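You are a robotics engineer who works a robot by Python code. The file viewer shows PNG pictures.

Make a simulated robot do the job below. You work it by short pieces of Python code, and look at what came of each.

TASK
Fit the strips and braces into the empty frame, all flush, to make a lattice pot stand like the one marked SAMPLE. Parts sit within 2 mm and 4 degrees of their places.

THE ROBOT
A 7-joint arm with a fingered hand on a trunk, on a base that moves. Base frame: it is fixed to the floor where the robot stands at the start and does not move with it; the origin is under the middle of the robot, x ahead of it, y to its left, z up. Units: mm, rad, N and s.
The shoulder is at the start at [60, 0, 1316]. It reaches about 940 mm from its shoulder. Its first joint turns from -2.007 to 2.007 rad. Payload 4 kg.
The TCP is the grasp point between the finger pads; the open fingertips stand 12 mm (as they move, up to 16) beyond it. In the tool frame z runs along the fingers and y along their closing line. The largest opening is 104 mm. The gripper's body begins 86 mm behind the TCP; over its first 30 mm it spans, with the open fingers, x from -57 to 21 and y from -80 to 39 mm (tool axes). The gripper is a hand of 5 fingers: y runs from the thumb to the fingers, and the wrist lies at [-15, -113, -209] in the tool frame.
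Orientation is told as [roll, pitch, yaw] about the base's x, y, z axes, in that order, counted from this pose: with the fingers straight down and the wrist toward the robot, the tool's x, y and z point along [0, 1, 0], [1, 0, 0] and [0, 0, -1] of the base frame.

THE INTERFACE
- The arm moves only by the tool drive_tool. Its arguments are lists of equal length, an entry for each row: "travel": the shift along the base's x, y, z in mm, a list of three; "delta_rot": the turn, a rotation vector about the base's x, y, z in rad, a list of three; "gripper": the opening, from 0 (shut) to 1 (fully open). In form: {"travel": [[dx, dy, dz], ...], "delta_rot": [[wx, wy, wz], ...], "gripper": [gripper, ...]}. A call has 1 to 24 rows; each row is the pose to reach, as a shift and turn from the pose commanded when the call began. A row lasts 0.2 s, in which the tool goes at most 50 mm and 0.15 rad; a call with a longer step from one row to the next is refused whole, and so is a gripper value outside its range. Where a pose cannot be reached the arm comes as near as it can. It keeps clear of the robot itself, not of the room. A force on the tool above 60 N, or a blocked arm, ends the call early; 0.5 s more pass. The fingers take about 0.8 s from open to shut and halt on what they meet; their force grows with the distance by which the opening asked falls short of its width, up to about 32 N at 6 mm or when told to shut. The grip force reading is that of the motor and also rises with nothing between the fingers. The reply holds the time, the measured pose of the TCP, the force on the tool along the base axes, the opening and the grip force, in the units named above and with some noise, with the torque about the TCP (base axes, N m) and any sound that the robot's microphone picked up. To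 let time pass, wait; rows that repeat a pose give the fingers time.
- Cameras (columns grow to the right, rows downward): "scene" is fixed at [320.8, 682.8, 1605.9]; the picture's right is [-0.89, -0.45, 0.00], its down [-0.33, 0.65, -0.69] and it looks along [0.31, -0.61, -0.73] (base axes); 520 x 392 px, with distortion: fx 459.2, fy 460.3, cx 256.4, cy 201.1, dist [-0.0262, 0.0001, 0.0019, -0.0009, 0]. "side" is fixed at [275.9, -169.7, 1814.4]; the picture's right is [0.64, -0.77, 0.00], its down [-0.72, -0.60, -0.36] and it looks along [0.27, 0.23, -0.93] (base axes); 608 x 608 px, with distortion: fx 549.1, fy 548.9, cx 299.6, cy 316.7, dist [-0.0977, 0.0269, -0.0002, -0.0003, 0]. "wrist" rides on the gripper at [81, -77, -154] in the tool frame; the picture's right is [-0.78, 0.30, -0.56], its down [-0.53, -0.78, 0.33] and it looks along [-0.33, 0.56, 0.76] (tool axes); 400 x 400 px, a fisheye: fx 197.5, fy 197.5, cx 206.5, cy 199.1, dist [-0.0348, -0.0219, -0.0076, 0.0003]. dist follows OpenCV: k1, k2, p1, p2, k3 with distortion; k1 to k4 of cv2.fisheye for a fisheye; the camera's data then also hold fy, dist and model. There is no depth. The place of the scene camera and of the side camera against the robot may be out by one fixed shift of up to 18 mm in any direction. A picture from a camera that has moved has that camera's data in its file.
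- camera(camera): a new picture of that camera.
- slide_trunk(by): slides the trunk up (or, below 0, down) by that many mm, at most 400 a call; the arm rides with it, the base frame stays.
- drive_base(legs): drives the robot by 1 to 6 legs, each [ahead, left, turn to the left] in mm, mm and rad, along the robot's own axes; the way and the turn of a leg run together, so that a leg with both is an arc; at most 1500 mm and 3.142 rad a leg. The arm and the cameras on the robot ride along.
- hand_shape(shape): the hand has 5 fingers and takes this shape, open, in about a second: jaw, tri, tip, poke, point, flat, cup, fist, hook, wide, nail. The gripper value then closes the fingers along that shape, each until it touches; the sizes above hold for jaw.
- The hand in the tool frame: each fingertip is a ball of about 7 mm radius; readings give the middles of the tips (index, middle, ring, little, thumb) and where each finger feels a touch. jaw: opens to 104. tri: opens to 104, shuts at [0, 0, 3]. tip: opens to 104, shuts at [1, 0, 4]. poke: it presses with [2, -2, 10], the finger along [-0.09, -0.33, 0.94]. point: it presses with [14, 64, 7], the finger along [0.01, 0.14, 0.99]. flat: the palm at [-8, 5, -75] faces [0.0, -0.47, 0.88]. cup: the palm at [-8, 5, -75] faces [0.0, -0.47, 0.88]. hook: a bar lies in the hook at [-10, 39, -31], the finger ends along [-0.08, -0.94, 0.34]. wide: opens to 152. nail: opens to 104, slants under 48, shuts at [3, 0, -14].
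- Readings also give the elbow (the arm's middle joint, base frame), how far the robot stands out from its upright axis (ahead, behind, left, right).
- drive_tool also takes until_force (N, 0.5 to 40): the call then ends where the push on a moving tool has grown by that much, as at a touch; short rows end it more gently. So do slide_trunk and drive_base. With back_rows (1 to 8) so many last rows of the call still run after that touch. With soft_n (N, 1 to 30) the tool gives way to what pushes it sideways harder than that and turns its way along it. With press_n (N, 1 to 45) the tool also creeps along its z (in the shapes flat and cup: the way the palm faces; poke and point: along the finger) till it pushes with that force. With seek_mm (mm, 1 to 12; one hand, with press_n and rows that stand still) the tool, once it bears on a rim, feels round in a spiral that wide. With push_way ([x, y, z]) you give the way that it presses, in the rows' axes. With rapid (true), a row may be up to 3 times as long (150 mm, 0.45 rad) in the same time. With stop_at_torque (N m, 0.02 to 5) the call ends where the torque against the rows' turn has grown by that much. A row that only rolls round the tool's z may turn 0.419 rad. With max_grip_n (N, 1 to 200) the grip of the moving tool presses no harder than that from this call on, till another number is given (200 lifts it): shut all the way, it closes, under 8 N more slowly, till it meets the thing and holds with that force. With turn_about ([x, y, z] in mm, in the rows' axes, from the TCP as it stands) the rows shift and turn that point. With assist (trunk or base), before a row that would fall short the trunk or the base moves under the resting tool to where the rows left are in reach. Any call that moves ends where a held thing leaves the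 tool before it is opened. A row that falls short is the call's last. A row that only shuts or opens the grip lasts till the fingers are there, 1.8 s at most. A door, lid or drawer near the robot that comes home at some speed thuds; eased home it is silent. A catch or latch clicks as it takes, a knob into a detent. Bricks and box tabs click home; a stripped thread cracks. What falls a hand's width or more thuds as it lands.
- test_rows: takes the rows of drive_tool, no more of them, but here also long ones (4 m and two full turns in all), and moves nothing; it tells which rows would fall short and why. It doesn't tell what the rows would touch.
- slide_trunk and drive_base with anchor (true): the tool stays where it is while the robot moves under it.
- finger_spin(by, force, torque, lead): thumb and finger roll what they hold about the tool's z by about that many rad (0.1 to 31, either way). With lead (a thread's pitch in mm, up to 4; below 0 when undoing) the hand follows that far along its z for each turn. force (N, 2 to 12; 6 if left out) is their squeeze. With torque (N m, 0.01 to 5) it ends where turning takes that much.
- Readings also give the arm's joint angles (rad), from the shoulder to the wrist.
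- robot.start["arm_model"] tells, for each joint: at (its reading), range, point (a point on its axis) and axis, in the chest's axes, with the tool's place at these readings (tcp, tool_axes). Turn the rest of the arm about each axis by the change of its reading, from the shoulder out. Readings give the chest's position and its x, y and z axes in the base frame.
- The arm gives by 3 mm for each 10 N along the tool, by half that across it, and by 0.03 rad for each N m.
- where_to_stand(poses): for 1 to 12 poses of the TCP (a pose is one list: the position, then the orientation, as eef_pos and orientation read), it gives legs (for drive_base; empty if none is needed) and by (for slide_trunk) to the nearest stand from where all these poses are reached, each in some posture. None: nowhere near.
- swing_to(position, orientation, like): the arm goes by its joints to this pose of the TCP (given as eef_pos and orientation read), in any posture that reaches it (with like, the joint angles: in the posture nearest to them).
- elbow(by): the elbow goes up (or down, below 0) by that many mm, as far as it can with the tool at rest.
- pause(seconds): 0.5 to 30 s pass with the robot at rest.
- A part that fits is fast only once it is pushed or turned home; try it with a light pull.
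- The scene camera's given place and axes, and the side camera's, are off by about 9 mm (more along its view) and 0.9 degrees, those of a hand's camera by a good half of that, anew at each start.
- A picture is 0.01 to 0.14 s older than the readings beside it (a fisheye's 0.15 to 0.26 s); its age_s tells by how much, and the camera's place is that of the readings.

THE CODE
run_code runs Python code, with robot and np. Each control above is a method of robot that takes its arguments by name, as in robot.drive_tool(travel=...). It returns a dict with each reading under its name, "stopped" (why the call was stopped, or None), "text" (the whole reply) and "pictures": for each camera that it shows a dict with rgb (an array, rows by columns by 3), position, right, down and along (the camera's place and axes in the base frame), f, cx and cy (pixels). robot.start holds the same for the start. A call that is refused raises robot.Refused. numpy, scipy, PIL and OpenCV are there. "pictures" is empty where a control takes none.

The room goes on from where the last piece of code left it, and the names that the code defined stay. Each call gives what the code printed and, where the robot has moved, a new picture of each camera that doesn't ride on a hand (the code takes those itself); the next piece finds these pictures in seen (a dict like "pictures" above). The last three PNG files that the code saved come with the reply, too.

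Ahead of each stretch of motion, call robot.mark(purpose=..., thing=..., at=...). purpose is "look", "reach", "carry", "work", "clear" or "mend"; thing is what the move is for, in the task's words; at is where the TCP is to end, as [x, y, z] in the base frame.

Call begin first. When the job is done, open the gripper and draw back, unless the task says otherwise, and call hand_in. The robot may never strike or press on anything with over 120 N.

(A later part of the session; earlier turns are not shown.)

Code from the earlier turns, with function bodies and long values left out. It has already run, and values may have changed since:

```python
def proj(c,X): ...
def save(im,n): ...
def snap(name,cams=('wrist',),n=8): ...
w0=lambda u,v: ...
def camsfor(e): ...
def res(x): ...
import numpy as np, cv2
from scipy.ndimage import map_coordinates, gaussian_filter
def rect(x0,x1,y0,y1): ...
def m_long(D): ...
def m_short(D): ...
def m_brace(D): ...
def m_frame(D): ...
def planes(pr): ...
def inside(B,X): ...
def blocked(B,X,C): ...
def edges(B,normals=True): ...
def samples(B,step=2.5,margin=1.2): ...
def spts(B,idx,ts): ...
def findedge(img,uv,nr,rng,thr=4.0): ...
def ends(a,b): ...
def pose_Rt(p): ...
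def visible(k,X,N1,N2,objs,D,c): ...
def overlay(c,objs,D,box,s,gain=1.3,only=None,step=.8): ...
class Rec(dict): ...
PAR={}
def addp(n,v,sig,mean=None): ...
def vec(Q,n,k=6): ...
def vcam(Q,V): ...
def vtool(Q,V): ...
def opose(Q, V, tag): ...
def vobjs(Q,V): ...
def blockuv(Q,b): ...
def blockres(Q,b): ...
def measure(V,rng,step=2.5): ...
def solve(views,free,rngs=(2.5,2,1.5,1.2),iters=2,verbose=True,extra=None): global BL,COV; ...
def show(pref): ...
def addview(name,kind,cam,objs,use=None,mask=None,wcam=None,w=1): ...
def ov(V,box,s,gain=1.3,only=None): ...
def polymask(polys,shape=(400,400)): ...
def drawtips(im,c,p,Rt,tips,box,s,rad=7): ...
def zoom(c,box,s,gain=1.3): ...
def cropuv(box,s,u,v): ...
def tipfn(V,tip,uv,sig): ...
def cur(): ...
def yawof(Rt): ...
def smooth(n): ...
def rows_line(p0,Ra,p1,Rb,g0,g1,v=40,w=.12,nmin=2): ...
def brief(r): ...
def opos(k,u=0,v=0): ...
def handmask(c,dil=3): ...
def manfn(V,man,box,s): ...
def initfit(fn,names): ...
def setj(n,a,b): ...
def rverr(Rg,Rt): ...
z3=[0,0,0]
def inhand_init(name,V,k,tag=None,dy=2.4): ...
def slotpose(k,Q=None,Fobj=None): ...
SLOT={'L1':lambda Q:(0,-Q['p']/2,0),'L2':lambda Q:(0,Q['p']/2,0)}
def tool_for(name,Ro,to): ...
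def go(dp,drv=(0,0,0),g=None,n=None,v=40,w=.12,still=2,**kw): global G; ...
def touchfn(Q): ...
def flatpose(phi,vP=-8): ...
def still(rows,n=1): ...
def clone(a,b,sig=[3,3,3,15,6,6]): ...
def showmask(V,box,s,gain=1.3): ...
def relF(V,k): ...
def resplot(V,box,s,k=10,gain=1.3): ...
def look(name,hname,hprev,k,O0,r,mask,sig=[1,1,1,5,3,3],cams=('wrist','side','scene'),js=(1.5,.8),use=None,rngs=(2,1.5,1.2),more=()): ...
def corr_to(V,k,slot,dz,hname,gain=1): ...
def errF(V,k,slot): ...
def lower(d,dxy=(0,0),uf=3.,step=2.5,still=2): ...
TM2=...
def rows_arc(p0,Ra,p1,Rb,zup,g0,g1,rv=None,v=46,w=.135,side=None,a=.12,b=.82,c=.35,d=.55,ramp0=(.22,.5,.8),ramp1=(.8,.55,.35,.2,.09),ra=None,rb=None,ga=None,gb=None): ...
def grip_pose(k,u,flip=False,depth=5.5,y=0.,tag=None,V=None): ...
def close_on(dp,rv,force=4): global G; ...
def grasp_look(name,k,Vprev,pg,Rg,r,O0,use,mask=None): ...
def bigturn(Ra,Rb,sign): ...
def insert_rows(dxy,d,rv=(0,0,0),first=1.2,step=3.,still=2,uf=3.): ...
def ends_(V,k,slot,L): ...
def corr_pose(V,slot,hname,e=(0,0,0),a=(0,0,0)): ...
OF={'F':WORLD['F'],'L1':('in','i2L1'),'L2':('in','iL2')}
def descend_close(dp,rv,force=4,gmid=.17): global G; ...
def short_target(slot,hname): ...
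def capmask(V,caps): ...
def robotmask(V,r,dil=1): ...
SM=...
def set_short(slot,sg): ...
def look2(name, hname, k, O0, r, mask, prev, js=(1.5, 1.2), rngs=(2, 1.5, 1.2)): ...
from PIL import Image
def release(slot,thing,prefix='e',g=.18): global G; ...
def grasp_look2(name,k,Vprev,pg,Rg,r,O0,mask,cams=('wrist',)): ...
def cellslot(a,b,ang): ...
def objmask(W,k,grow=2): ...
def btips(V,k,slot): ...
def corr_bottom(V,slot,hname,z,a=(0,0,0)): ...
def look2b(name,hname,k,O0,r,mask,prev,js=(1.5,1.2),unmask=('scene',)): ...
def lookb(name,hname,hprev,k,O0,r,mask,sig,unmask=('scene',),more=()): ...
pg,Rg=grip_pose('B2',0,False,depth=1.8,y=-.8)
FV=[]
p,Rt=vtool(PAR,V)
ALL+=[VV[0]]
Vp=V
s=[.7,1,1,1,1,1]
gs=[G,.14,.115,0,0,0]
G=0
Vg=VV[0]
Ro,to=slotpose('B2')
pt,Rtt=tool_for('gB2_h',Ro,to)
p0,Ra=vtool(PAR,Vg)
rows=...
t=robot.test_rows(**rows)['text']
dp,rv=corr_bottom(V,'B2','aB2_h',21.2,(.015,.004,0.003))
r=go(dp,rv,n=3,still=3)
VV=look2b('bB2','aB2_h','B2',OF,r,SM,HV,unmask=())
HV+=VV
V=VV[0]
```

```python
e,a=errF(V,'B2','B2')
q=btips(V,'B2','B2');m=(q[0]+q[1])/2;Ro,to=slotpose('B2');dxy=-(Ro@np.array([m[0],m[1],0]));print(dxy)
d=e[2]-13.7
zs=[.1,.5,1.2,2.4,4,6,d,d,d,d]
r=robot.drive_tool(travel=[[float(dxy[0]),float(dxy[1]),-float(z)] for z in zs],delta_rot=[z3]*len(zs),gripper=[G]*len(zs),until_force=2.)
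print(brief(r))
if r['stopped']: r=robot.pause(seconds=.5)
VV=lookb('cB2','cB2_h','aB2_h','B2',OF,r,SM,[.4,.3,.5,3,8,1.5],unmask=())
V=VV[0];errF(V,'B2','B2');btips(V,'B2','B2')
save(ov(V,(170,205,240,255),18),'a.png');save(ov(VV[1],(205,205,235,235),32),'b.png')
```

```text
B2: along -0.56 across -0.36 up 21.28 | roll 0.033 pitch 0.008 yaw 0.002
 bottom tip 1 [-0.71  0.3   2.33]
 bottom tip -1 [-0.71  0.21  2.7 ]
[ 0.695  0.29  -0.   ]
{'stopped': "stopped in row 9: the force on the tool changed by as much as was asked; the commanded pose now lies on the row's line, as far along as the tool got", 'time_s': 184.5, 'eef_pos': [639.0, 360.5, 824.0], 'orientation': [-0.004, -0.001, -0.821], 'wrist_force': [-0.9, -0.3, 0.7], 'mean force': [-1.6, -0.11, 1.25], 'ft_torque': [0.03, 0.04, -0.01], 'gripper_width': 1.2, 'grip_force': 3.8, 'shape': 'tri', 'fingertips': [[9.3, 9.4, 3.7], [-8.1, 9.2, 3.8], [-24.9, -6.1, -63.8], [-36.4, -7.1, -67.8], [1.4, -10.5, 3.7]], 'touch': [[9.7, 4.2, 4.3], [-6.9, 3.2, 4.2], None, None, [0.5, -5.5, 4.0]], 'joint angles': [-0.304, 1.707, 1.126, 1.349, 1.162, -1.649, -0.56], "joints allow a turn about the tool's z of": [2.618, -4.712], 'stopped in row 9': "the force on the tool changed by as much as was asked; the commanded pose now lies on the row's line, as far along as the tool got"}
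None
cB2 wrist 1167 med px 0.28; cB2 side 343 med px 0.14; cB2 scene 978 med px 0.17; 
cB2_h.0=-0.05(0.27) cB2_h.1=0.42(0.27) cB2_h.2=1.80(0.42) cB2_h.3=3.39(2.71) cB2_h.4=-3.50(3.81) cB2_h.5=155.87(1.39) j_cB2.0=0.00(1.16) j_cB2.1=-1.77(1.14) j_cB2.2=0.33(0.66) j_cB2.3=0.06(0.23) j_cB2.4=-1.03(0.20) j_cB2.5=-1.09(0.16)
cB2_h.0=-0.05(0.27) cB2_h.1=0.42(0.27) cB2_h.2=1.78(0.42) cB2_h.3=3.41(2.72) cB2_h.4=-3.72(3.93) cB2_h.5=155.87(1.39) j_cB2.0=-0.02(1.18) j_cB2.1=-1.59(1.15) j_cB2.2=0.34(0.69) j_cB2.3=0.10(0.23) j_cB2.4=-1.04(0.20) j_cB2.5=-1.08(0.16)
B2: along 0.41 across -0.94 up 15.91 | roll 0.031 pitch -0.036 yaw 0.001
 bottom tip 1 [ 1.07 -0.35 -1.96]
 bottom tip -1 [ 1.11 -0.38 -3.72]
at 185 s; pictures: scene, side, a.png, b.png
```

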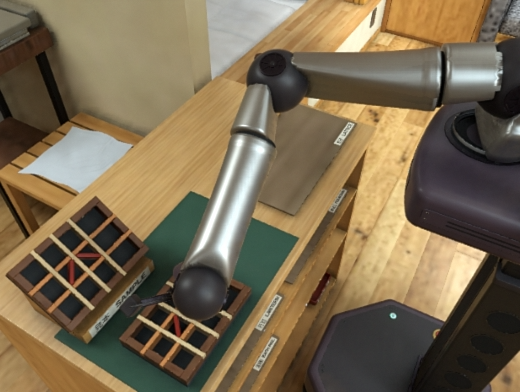

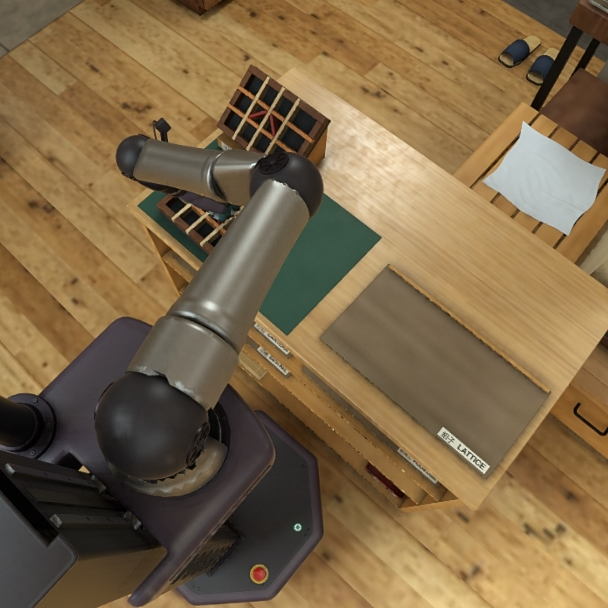

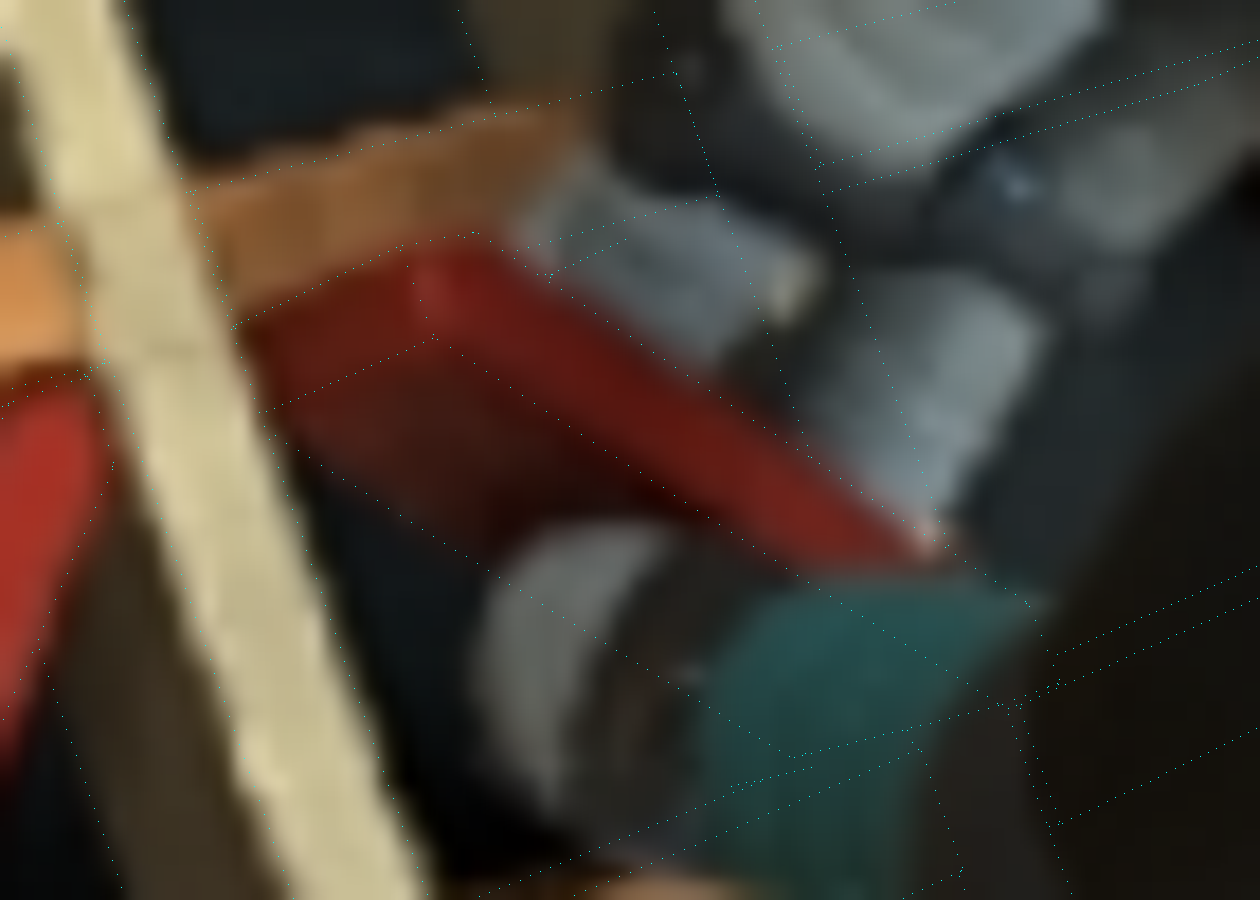

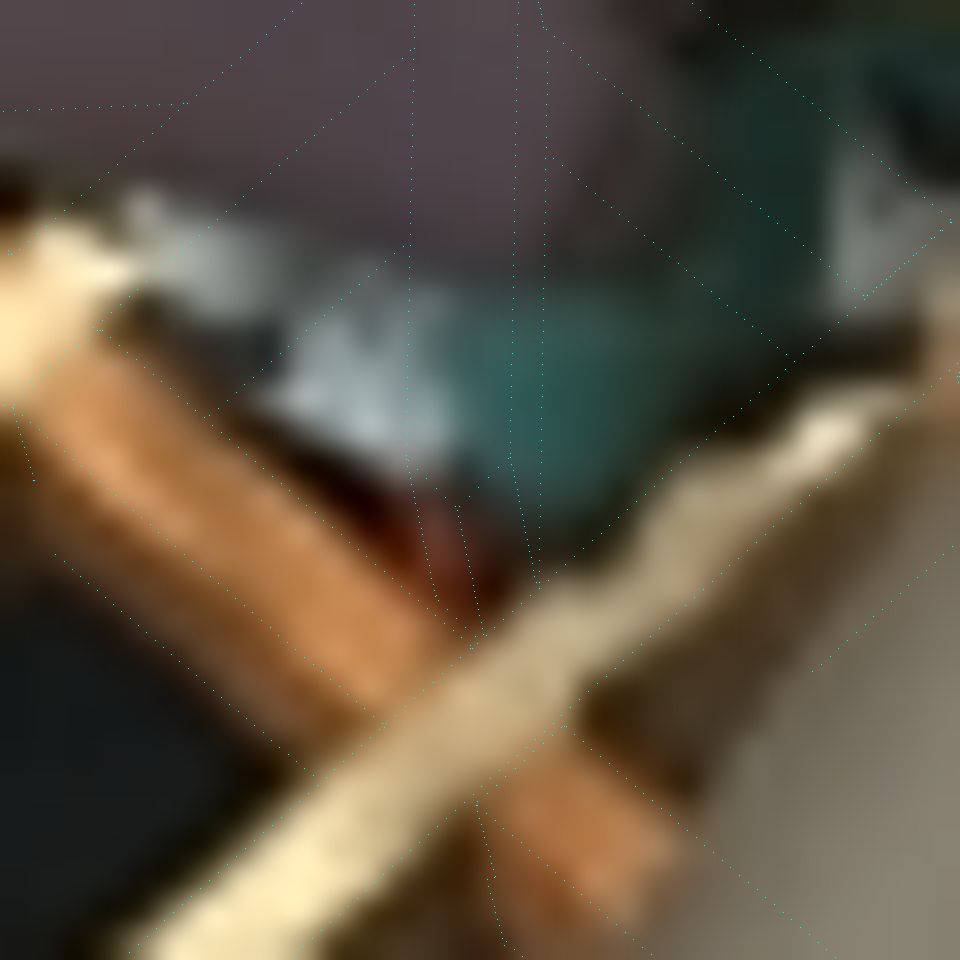

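```python
T=[[-.7,0,0],[-1.1,0,-.2],[-1.1,0,-1.2],[-1.1,0,-2.2],[-1.1,0,-2.2],[-1.1,0,-2.2],[-1.1,0,-2.2]]
r=robot.drive_tool(travel=T,delta_rot=[z3]*len(T),gripper=[G]*len(T),until_force=3.)
print(brief(r))
if r['stopped']: r=robot.pause(seconds=.5)
VV=lookb('dB2','dB2_h','cB2_h','B2',OF,r,SM,[.4,.3,.5,3,6,1.5],unmask=())
V=VV[0];errF(V,'B2','B2');btips(V,'B2','B2')
save(ov(V,(170,205,240,255),18),'a.png');save(ov(VV[1],(205,205,235,235),32),'b.png')
```

```text
{'stopped': None, 'time_s': 186.6, 'eef_pos': [637.0, 360.8, 820.8], 'orientation': [-0.004, -0.001, -0.821], 'wrist_force': [0.4, -0.8, 0.4], 'mean force': [-0.25, -0.25, 0.69], 'ft_torque': [-0.03, 0.05, 0.04], 'gripper_width': 1.1, 'grip_force': 3.9, 'shape': 'tri', 'fingertips': [[9.3, 9.4, 3.7], [-8.1, 9.2, 3.8], [-24.9, -6.1, -63.8], [-36.4, -7.1, -67.8], [1.5, -9.5, 2.5]], 'touch': [[8.9, 3.6, 4.5], [-8.7, 4.8, 5.0], None, None, [0.8, -4.3, 3.6]], 'joint angles': [-0.307, 1.71, 1.124, 1.346, 1.161, -1.648, -0.559], "joints allow a turn about the tool's z of": [2.618, -4.887]}
None
dB2 wrist 1175 med px 0.26; dB2 side 330 med px 0.15; dB2 scene 960 med px 0.17; 
dB2_h.0=0.12(0.27) dB2_h.1=0.46(0.27) dB2_h.2=1.90(0.42) dB2_h.3=3.49(2.73) dB2_h.4=-5.34(3.56) dB2_h.5=155.54(1.35) j_dB2.0=-0.31(1.15) j_dB2.1=-0.72(1.13) j_dB2.2=0.65(0.66) j_dB2.3=-1.40(0.23) j_dB2.4=-1.25(0.19) j_dB2.5=0.04(0.15)
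dB2_h.0=0.10(0.27) dB2_h.1=0.46(0.27) dB2_h.2=1.89(0.42) dB2_h.3=3.52(2.74) dB2_h.4=-5.55(3.72) dB2_h.5=155.55(1.36) j_dB2.0=-0.34(1.16) j_dB2.1=-0.52(1.15) j_dB2.2=0.61(0.68) j_dB2.3=-1.36(0.23) j_dB2.4=-1.25(0.20) j_dB2.5=0.04(0.16)
B2: along 0.14 across -0.49 up 13.41 | roll 0.033 pitch -0.054 yaw -0.003
 bottom tip 1 [ 1.12  0.05 -4.01]
 bottom tip -1 [ 1.19  0.2  -6.65]
at 187 s; pictures: scene, side, a.png, b.png
```

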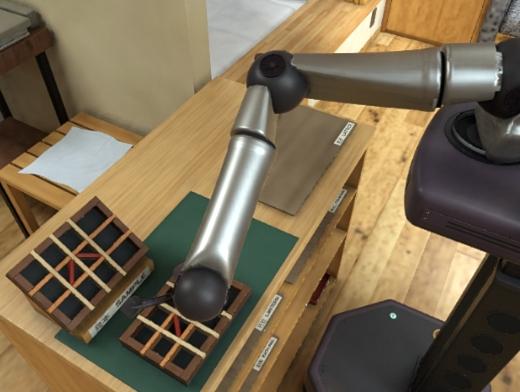

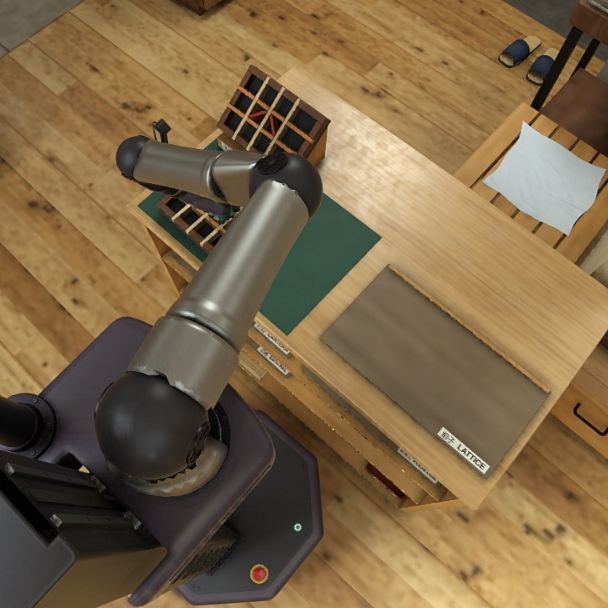

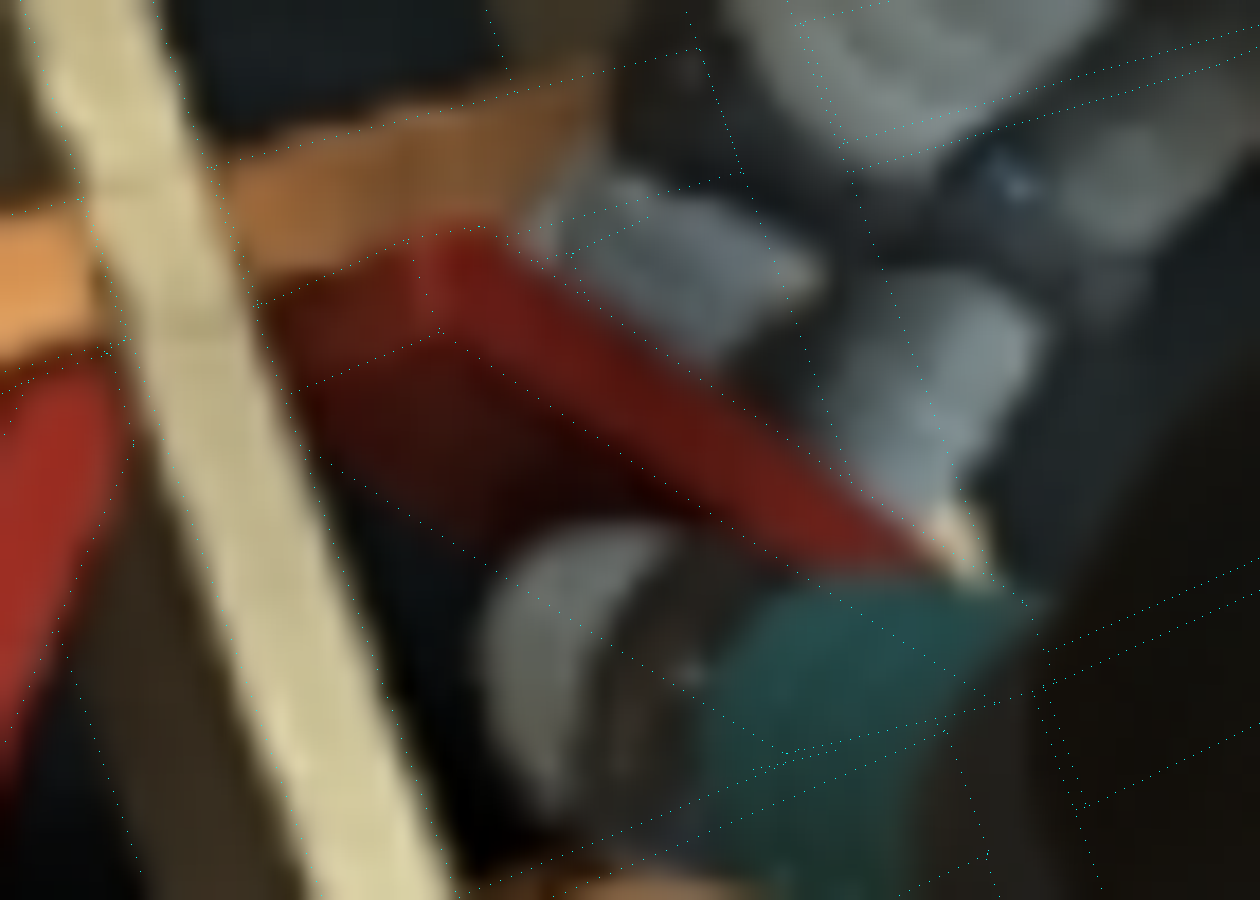

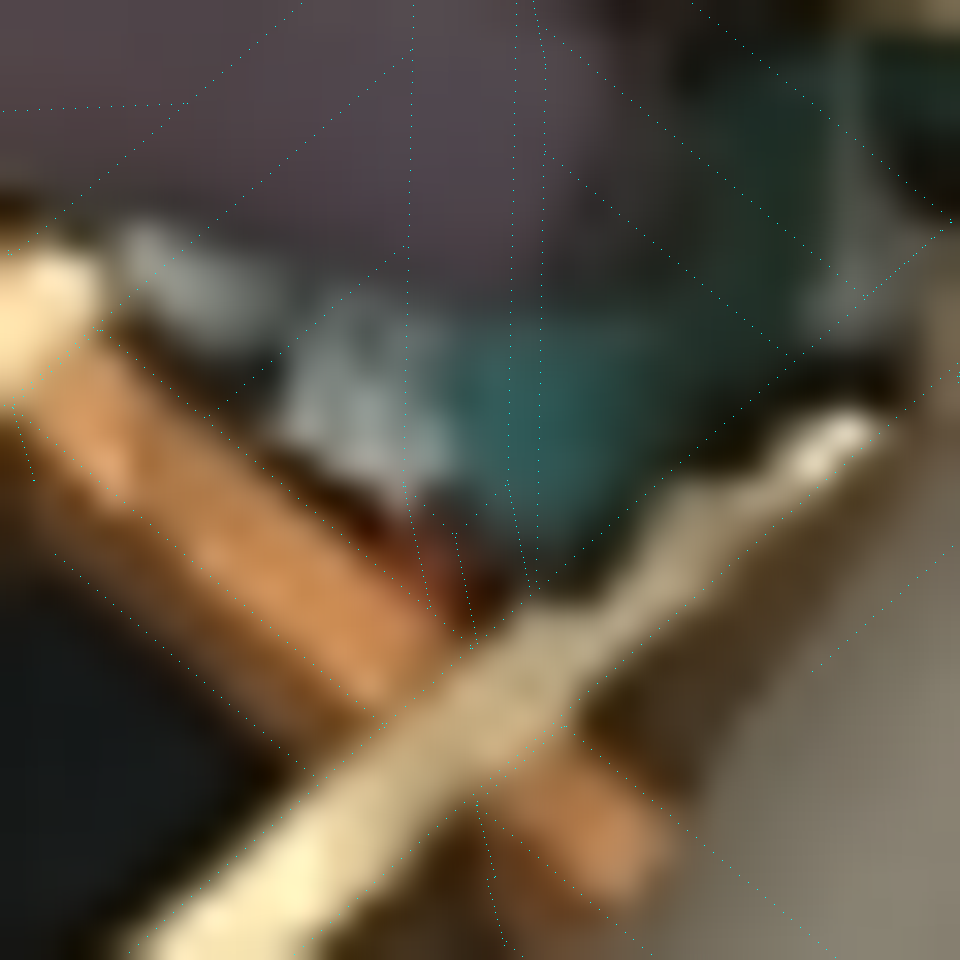

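```python
p,_=cur()
robot.mark(purpose='clear',thing='brace',at=list(map(float,p+[0,0,4])))
zs=[.3,.6,1.2,3,4,4,4];gs=[.07,.12,.16,.18,.18,.18,.18]
r=robot.drive_tool(travel=[[0,0,z] for z in zs],delta_rot=[z3]*len(zs),gripper=gs);G=.18
print(brief(r))
u,v,a=SLOT['B2'](PAR)
for i,(x,s) in enumerate(zip([u,v,0,0,0,a*100],[1,1,3,3,3,2])): addp(f'iB2.{i}',x,s)
O=dict(OF);O['B2']=('in','iB2')
VV=lookb('eB2',None,None,'B2',O,r,TM2,None,unmask=(),more=('iB2',))
V=VV[0];errF(V,'B2','B2')
save(ov(V,(145,195,250,275),12),'a.png')
```

```text
{'stopped': None, 'time_s': 189.0, 'eef_pos': [637.5, 360.4, 826.6], 'orientation': [-0.004, -0.001, -0.821], 'wrist_force': [-0.7, 0.4, -0.3], 'mean force': [-0.05, 0.17, 0.18], 'ft_torque': [0.01, 0.02, 0.0], 'gripper_width': 18.6, 'grip_force': 0.1, 'shape': 'tri', 'fingertips': [[9.3, 17.7, 3.1], [-10.0, 16.8, 3.9], [-25.3, -6.1, -55.5], [-36.7, -8.8, -62.0], [-1.0, -16.5, 3.4]], 'joint angles': [-0.304, 1.703, 1.127, 1.356, 1.166, -1.655, -0.557], "joints allow a turn about the tool's z of": [2.618, -4.887]}
None
eB2 wrist 1135 med px 0.24; eB2 side 356 med px 0.16; eB2 scene 983 med px 0.17; 
iB2.0=-11.57(0.89) iB2.1=-1.04(0.62) iB2.2=1.13(1.53) iB2.3=0.09(2.79) iB2.4=0.54(2.60) iB2.5=-78.64(1.52) j_eB2.0=0.55(1.17) j_eB2.1=-0.68(1.15) j_eB2.2=0.57(0.67) j_eB2.3=-1.25(0.23) j_eB2.4=-0.58(0.20) j_eB2.5=-0.31(0.16)
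iB2.0=-11.85(0.89) iB2.1=-0.27(0.65) iB2.2=1.83(1.53) iB2.3=0.20(2.81) iB2.4=0.22(2.59) iB2.5=-78.52(1.53) j_eB2.0=0.49(1.18) j_eB2.1=-0.52(1.16) j_eB2.2=0.59(0.69) j_eB2.3=-1.22(0.24) j_eB2.4=-0.58(0.21) j_eB2.5=-0.31(0.16)
B2: along 0.26 across -0.48 up 1.83 | roll 0.002 pitch 0.002 yaw 0.000
at 189 s; pictures: scene, side, a.png
```

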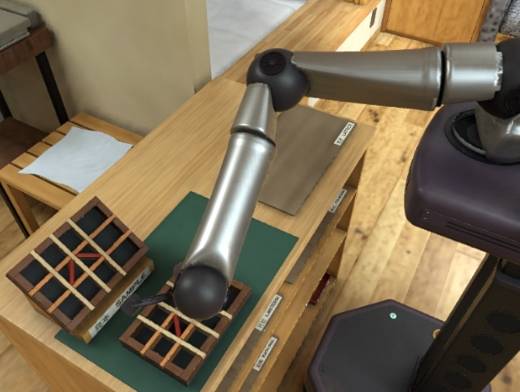

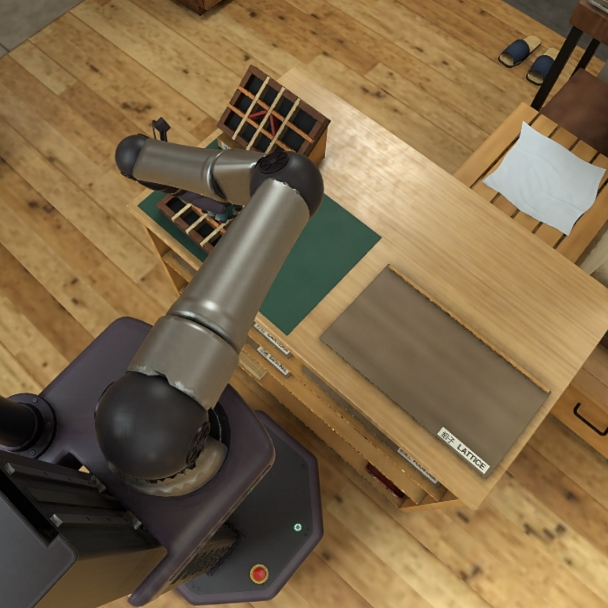

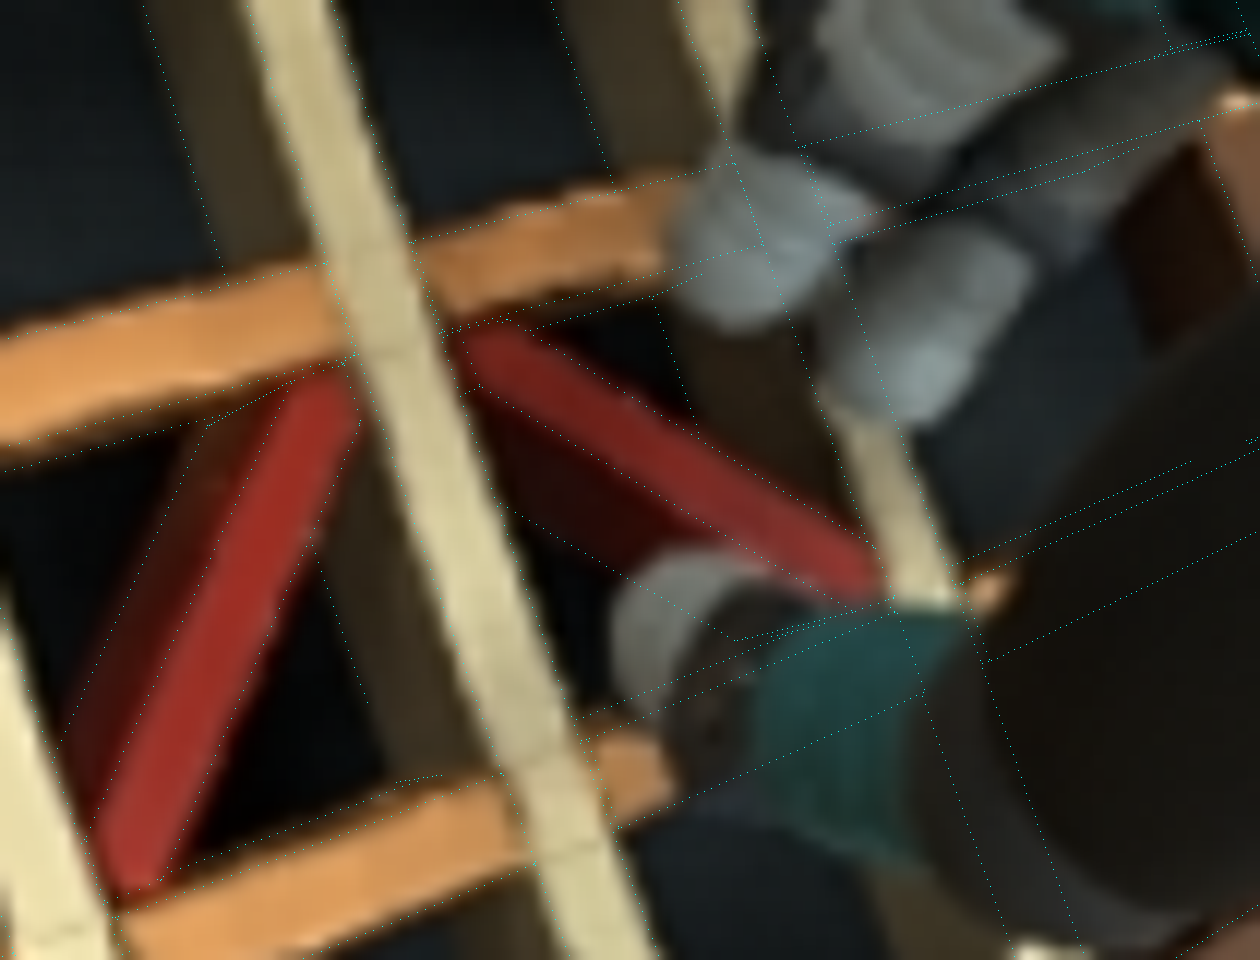

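```python
OF['B2']=('in','iB2');EV=list(VV)
p0,Ra=vtool(PAR,V);p1=np.array([590.,-40.,930.])
rows=rows_arc(p0,Ra,p1,Ra,930,G,1.,a=.1,b=1.,c=.5,d=.9,ramp0=(.15,.4,.75),ramp1=(.8,.55,.35,.15),ga=.2,gb=.7)
print(np.c_[np.array(rows['travel'])+p0,rows['gripper']].round(2))
t=robot.test_rows(**rows)['text'];assert t.startswith('every row'),t
robot.mark(purpose='clear',thing='lattice pot stand',at=list(map(float,p1)))
r=robot.drive_tool(**rows);G=1.;print(brief(r))
v=snap('fin',('wrist','side','scene'),24);FN=[]
for cn in('side','scene'):
    W=addview('fin',cn,v[cn],dict(OF),wcam=v['wrist']);W['mask']=robotmask(W,r);FN.append(W)
setj('fin',1,1)
Image.fromarray(v['side']['rgb'].clip(0,255).astype(np.uint8)).crop((150,55,340,280)).resize((1140,1350),Image.BICUBIC).save('b.png')
Image.fromarray(v['scene']['rgb'].clip(0,255).astype(np.uint8)).crop((0,185,270,392)).resize((1350,1035),Image.BICUBIC).save('c.png')
```

```text
[[637.08 358.73 832.67   0.18]
 [636.6  354.65 849.49   0.18]
 [634.08 333.35 874.41   0.19]
 [629.89 297.82 899.92   0.3 ]
 [625.2  258.13 918.23   0.46]
 [620.19 215.69 928.48   0.62]
 [615.04 172.04 930.     0.78]
 [609.87 128.32 930.     0.91]
 [604.71  84.6  930.     0.99]
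 [599.55  40.88 930.     1.  ]
 [595.42   5.9  930.     1.  ]
 [592.58 -18.14 930.     1.  ]
 [590.77 -33.44 930.     1.  ]
 [590.   -40.   930.     1.  ]]
{'stopped': None, 'time_s': 193.0, 'eef_pos': [588.5, -38.5, 929.3], 'orientation': [-0.004, -0.001, -0.821], 'wrist_force': [-0.3, -0.5, -0.7], 'ft_torque': [0.01, 0.01, 0.01], 'gripper_width': 98.0, 'grip_force': 0.0, 'shape': 'tri', 'fingertips': [[8.7, 59.1, 3.2], [-9.1, 59.9, 3.7], [-24.8, -6.8, -54.8], [-36.7, -8.8, -62.0], [-1.0, -60.3, 0.7]], 'joint angles': [0.873, 1.21, 0.946, 2.363, 0.888, -1.358, -0.661], "joints allow a turn about the tool's z of": [4.712, -4.887]}
None
at 193 s; pictures: scene, side, b.png, c.png
```

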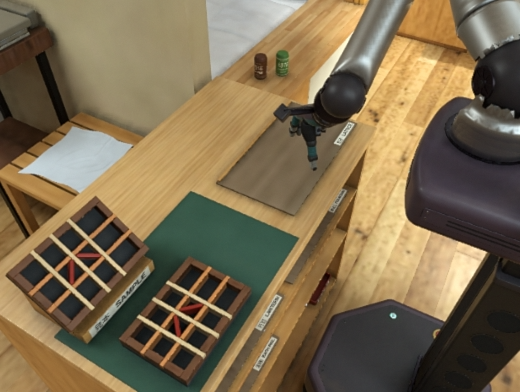

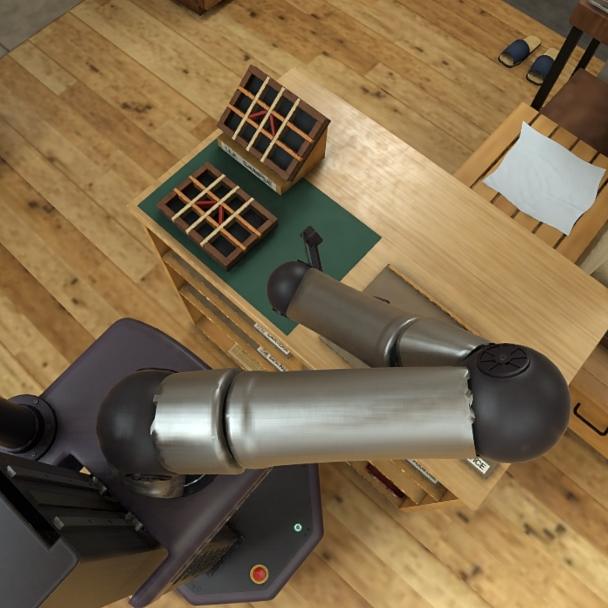

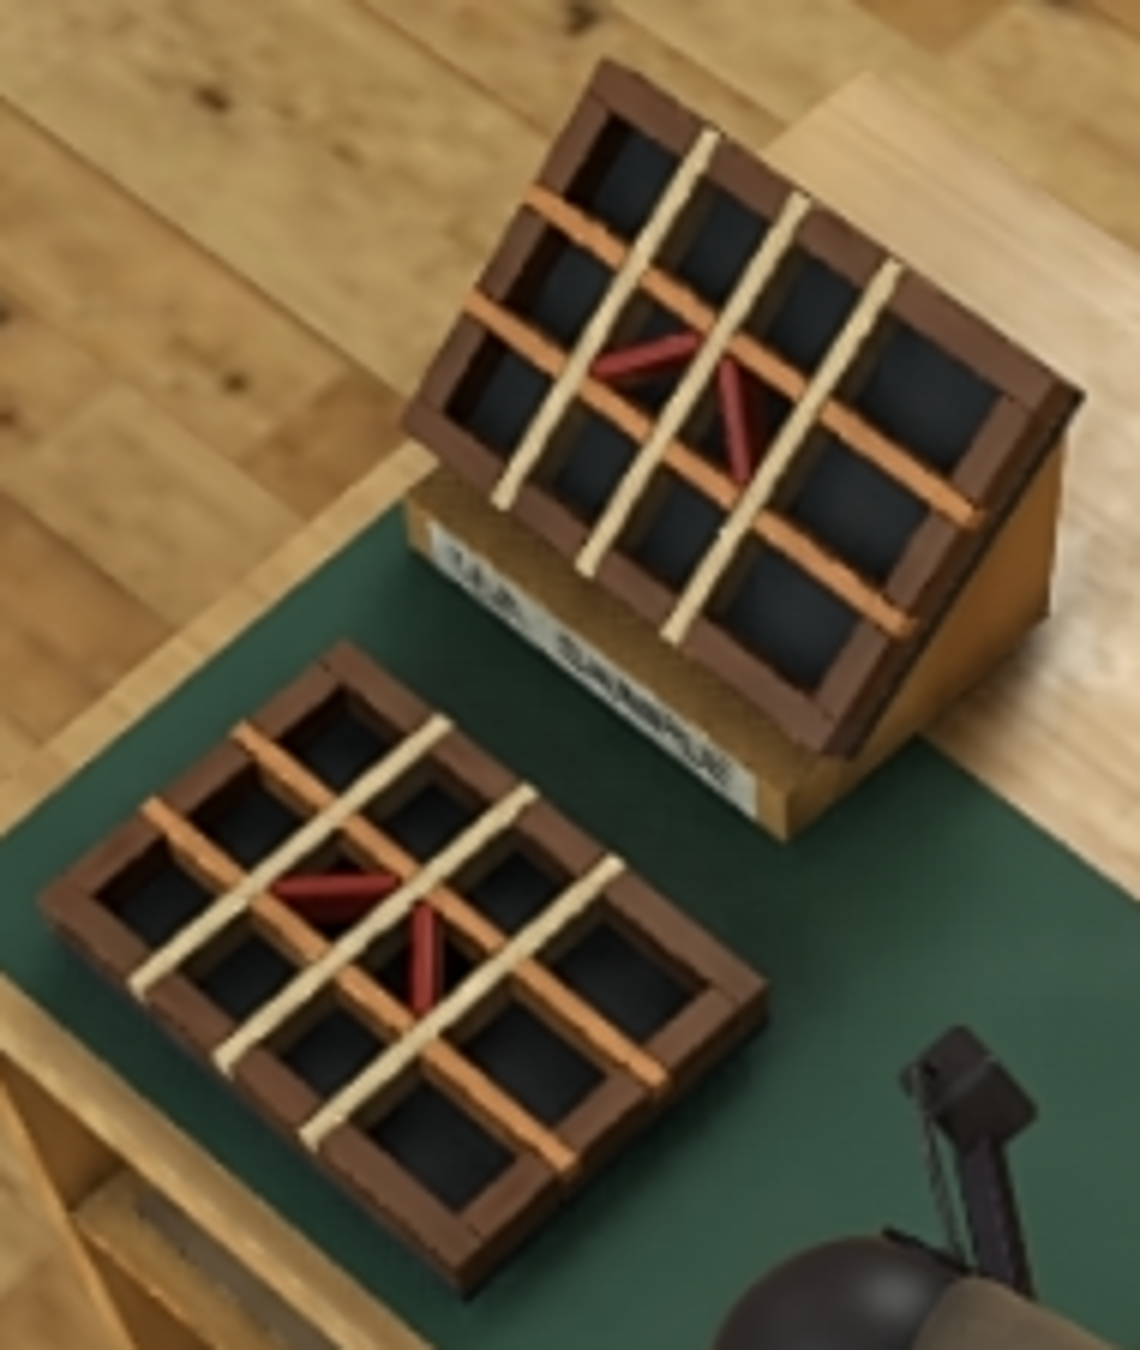

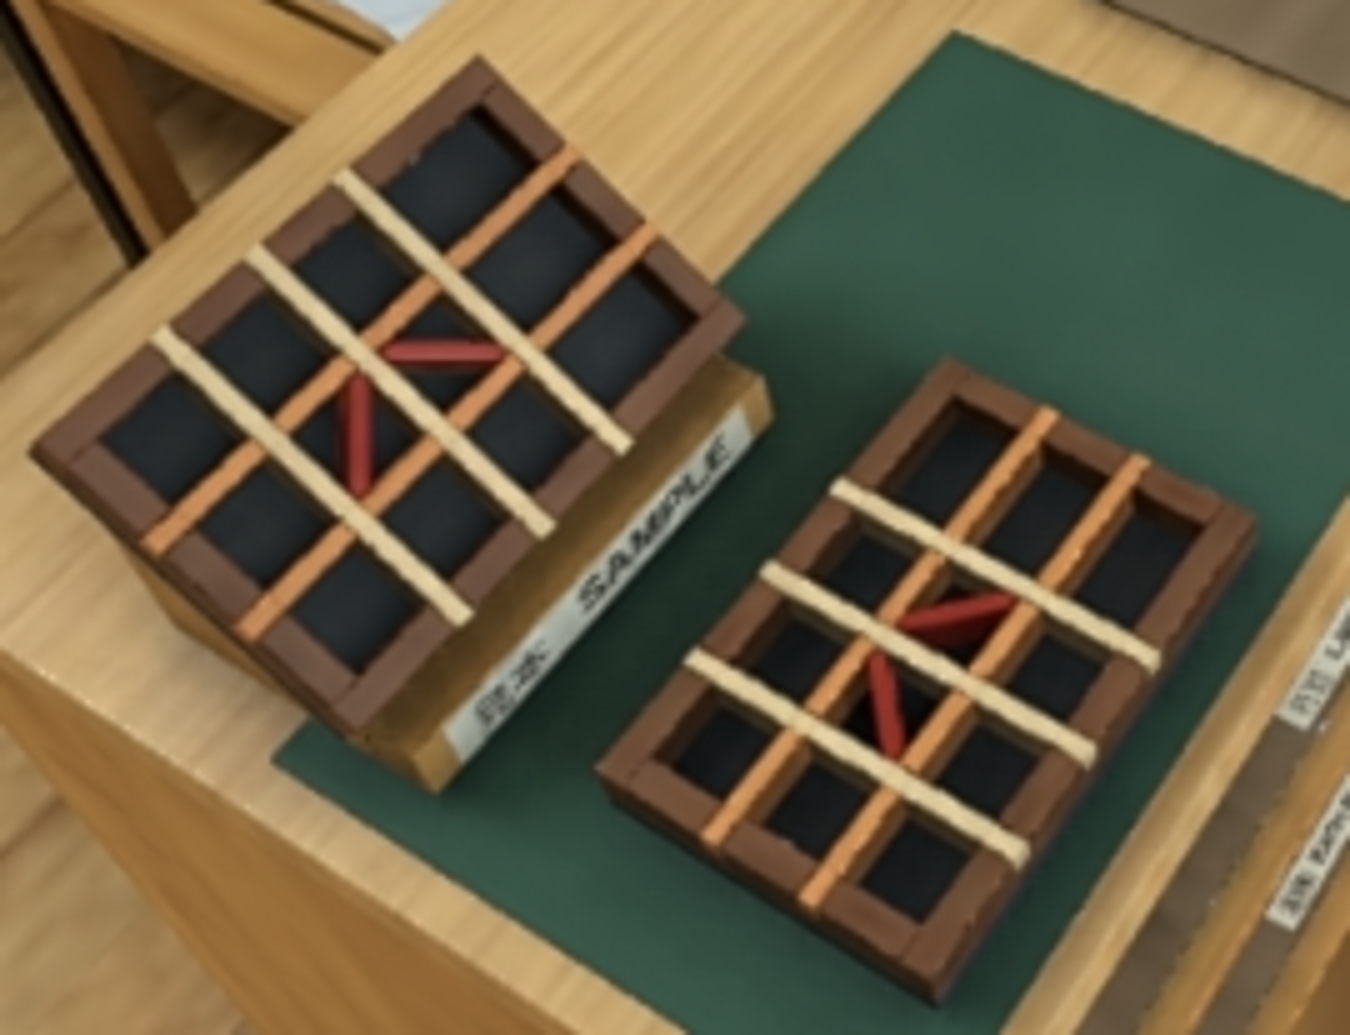

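```python
seenv=set();VS=[]
for x in [x for x in ALL if x['name'] in('eS2','eS3','eB1')]+FV+HV[3:4]+EV+FN:
    if id(x) not in seenv: seenv.add(id(x));VS.append(x)
names={'L1':'i2L1','L2':'iL2','S1':'iS1','S2':'iS2','S3':'iS3','B1':'iB1','B2':'iB2'}
pre=tuple(n+'.' for n in names.values())+tuple('j_'+x['name']+'.' for x in VS)
solve(VS,lambda n:n.startswith(pre),rngs=(1.5,1.2,1.2),verbose=False)
show(lambda n:n.startswith(('iB1.','iB2.')))
for k in names: errF(FN[0],k,k)
save(ov(FN[0],(150,150,290,280),9),'b.png');save(ov(FN[1],(110,245,260,392),8),'c.png')
```

```text
iB1.0=32.45(0.23) iB1.1=-0.75(0.22) iB1.2=0.46(0.26) iB1.3=1.13(1.82) iB1.4=-1.41(1.70) iB1.5=-234.56(0.64) iB2.0=-12.40(0.47) iB2.1=-0.14(0.42) iB2.2=1.34(0.68) iB2.3=0.48(2.70) iB2.4=-0.42(2.36) iB2.5=-77.72(1.35)
L1: along 0.00 across -0.21 up 0.06 | roll -0.000 pitch -0.002 yaw 0.001
L2: along 0.09 across 0.04 up 0.25 | roll -0.008 pitch 0.002 yaw -0.000
S1: along 0.13 across 0.16 up 0.03 | roll 0.009 pitch -0.000 yaw 0.001
S2: along -0.27 across -0.20 up -0.04 | roll 0.002 pitch 0.000 yaw 0.000
S3: along 0.29 across 0.26 up -0.02 | roll -0.003 pitch -0.001 yaw -0.001
B1: along 0.32 across 0.62 up 0.46 | roll 0.011 pitch -0.014 yaw 0.011
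B2: along -0.43 across -0.51 up 1.34 | roll 0.005 pitch -0.004 yaw 0.008
at 193 s; pictures: b.png, c.png
```

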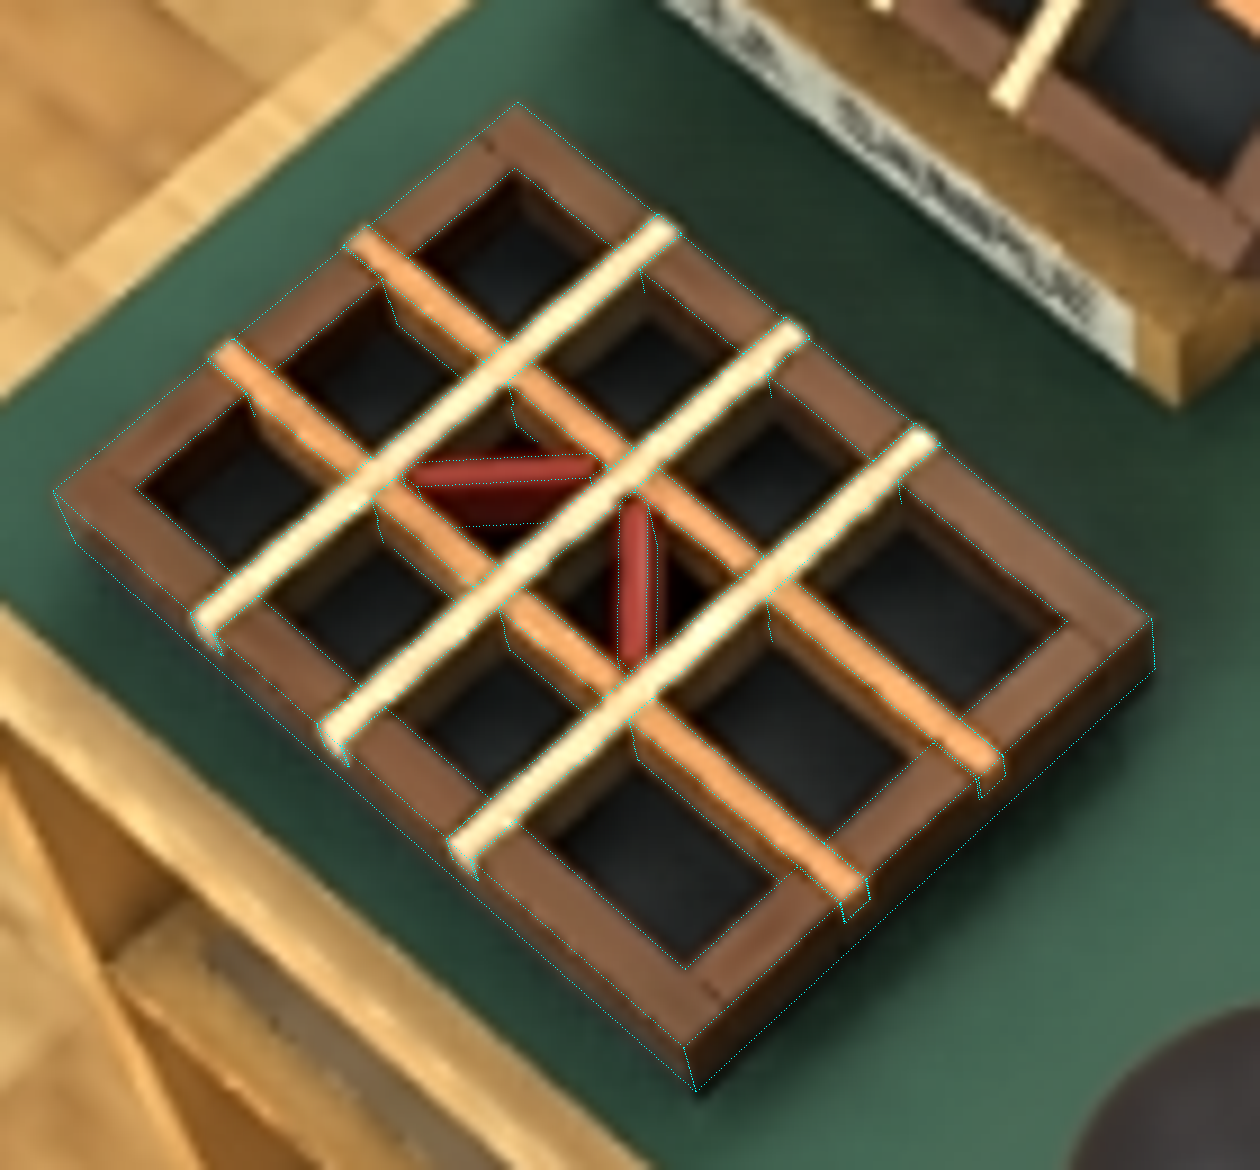

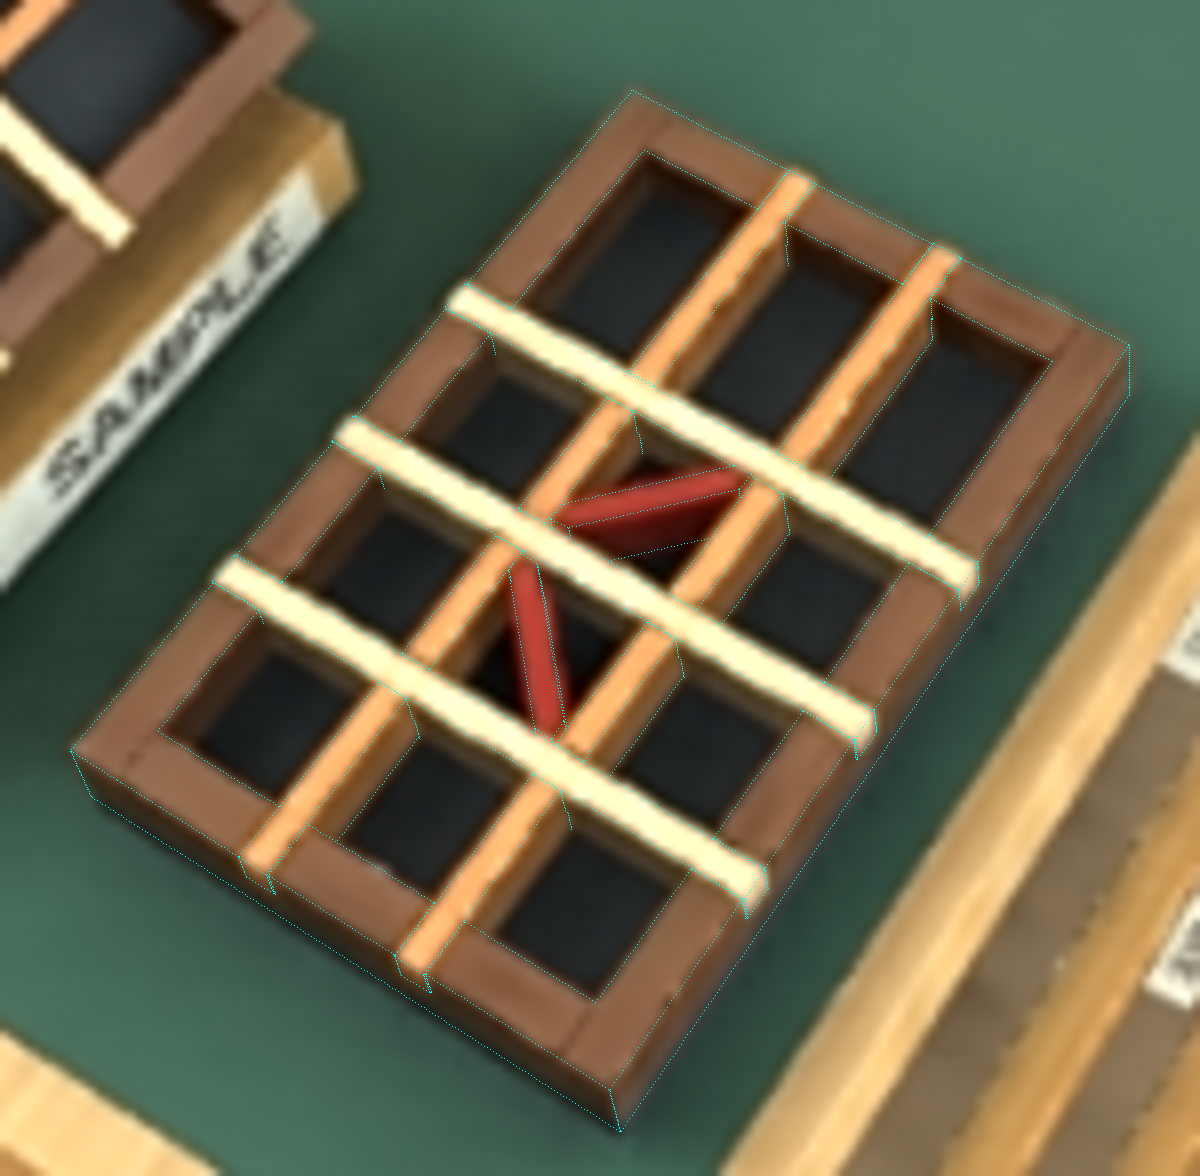

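```python
from scipy.special import erf
from PIL import ImageDraw
def vimg(W):
    for k in('img','rgb','im'):
        if k in W and isinstance(W[k],np.ndarray): return W[k]
    for k,x in W.items():
        if isinstance(x,dict) and 'rgb' in x: return x['rgb']
print({k:type(x).__name__ for k,x in FN[0].items()})
def profile(W,slot,xr,yr=(-16,14),z=0.):
    Ro,to=slotpose(slot);c=vcam(PAR,W);Y=vimg(W)@np.array([.299,.587,.114])
    xs=np.linspace(*xr,60);ys=np.arange(yr[0],yr[1],.1)
    P=np.stack(np.meshgrid(xs,ys,[z],indexing='ij'),-1).reshape(-1,3)@Ro.T+to
    uv=proj(c,P);val=map_coordinates(Y,[uv[:,1],uv[:,0]],order=3).reshape(len(xs),len(ys))
    cp=Ro.T@(np.array(c['position'])-to)
    return ys,val.mean(0),cp
views={'side':FN[0],'scene':FN[1],'wrB2':EV[0],'wrB1':[x for x in ALL if x['name']=='eB1'][0]}
im=Image.new('RGB',(1300,1000),'white');dr=ImageDraw.Draw(im);PR={}
for j,(sl,lst) in enumerate([('B1',[('side',(-7,7)),('scene',(-7,7)),('wrB2',(-7,7)),('wrB1',(-14,-4))]),('B2',[('side',(-7,7)),('scene',(-7,7)),('wrB2',(4,14))])]):
    for (vn,xr),col in zip(lst,['red','green','blue','black']):
        ys,pv,cp=profile(views[vn],sl,xr,(-14,14));PR[sl,vn]=(ys,pv,cp)
        dr.line([(650+y*45,480+500*j-v*4) for y,v in zip(ys,pv)],fill=col,width=2);print(sl,vn,cp.round(),round(cp[1]/cp[2],3))
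    for y in range(-14,15): dr.line([(650+y*45,20+500*j),(650+y*45,480+500*j)],fill=(220,220,220) if y else (120,120,120));dr.text((650+y*45,483+500*j),str(y),fill='black')
im.save('a.png')
```

```text
{'name': 'str', 'kind': 'str', 'cam': 'dict', 'objs': 'dict', 'mask': 'ndarray', 'wcam': 'dict', 'w': 'int', 'img': 'ndarray'}
B1 side [ 175. -646.  997.] -0.648
B1 scene [-438.  -33.  779.] -0.043
B1 wrB2 [-53.  52. 169.] 0.307
B1 wrB1 [-90. -79. 167.] -0.471
B2 side [-615. -144.  997.] -0.144
B2 scene [ -2. 470. 779.] 0.603
B2 wrB2 [ 83.  84. 169.] 0.495
at 193 s; pictures: a.png
```

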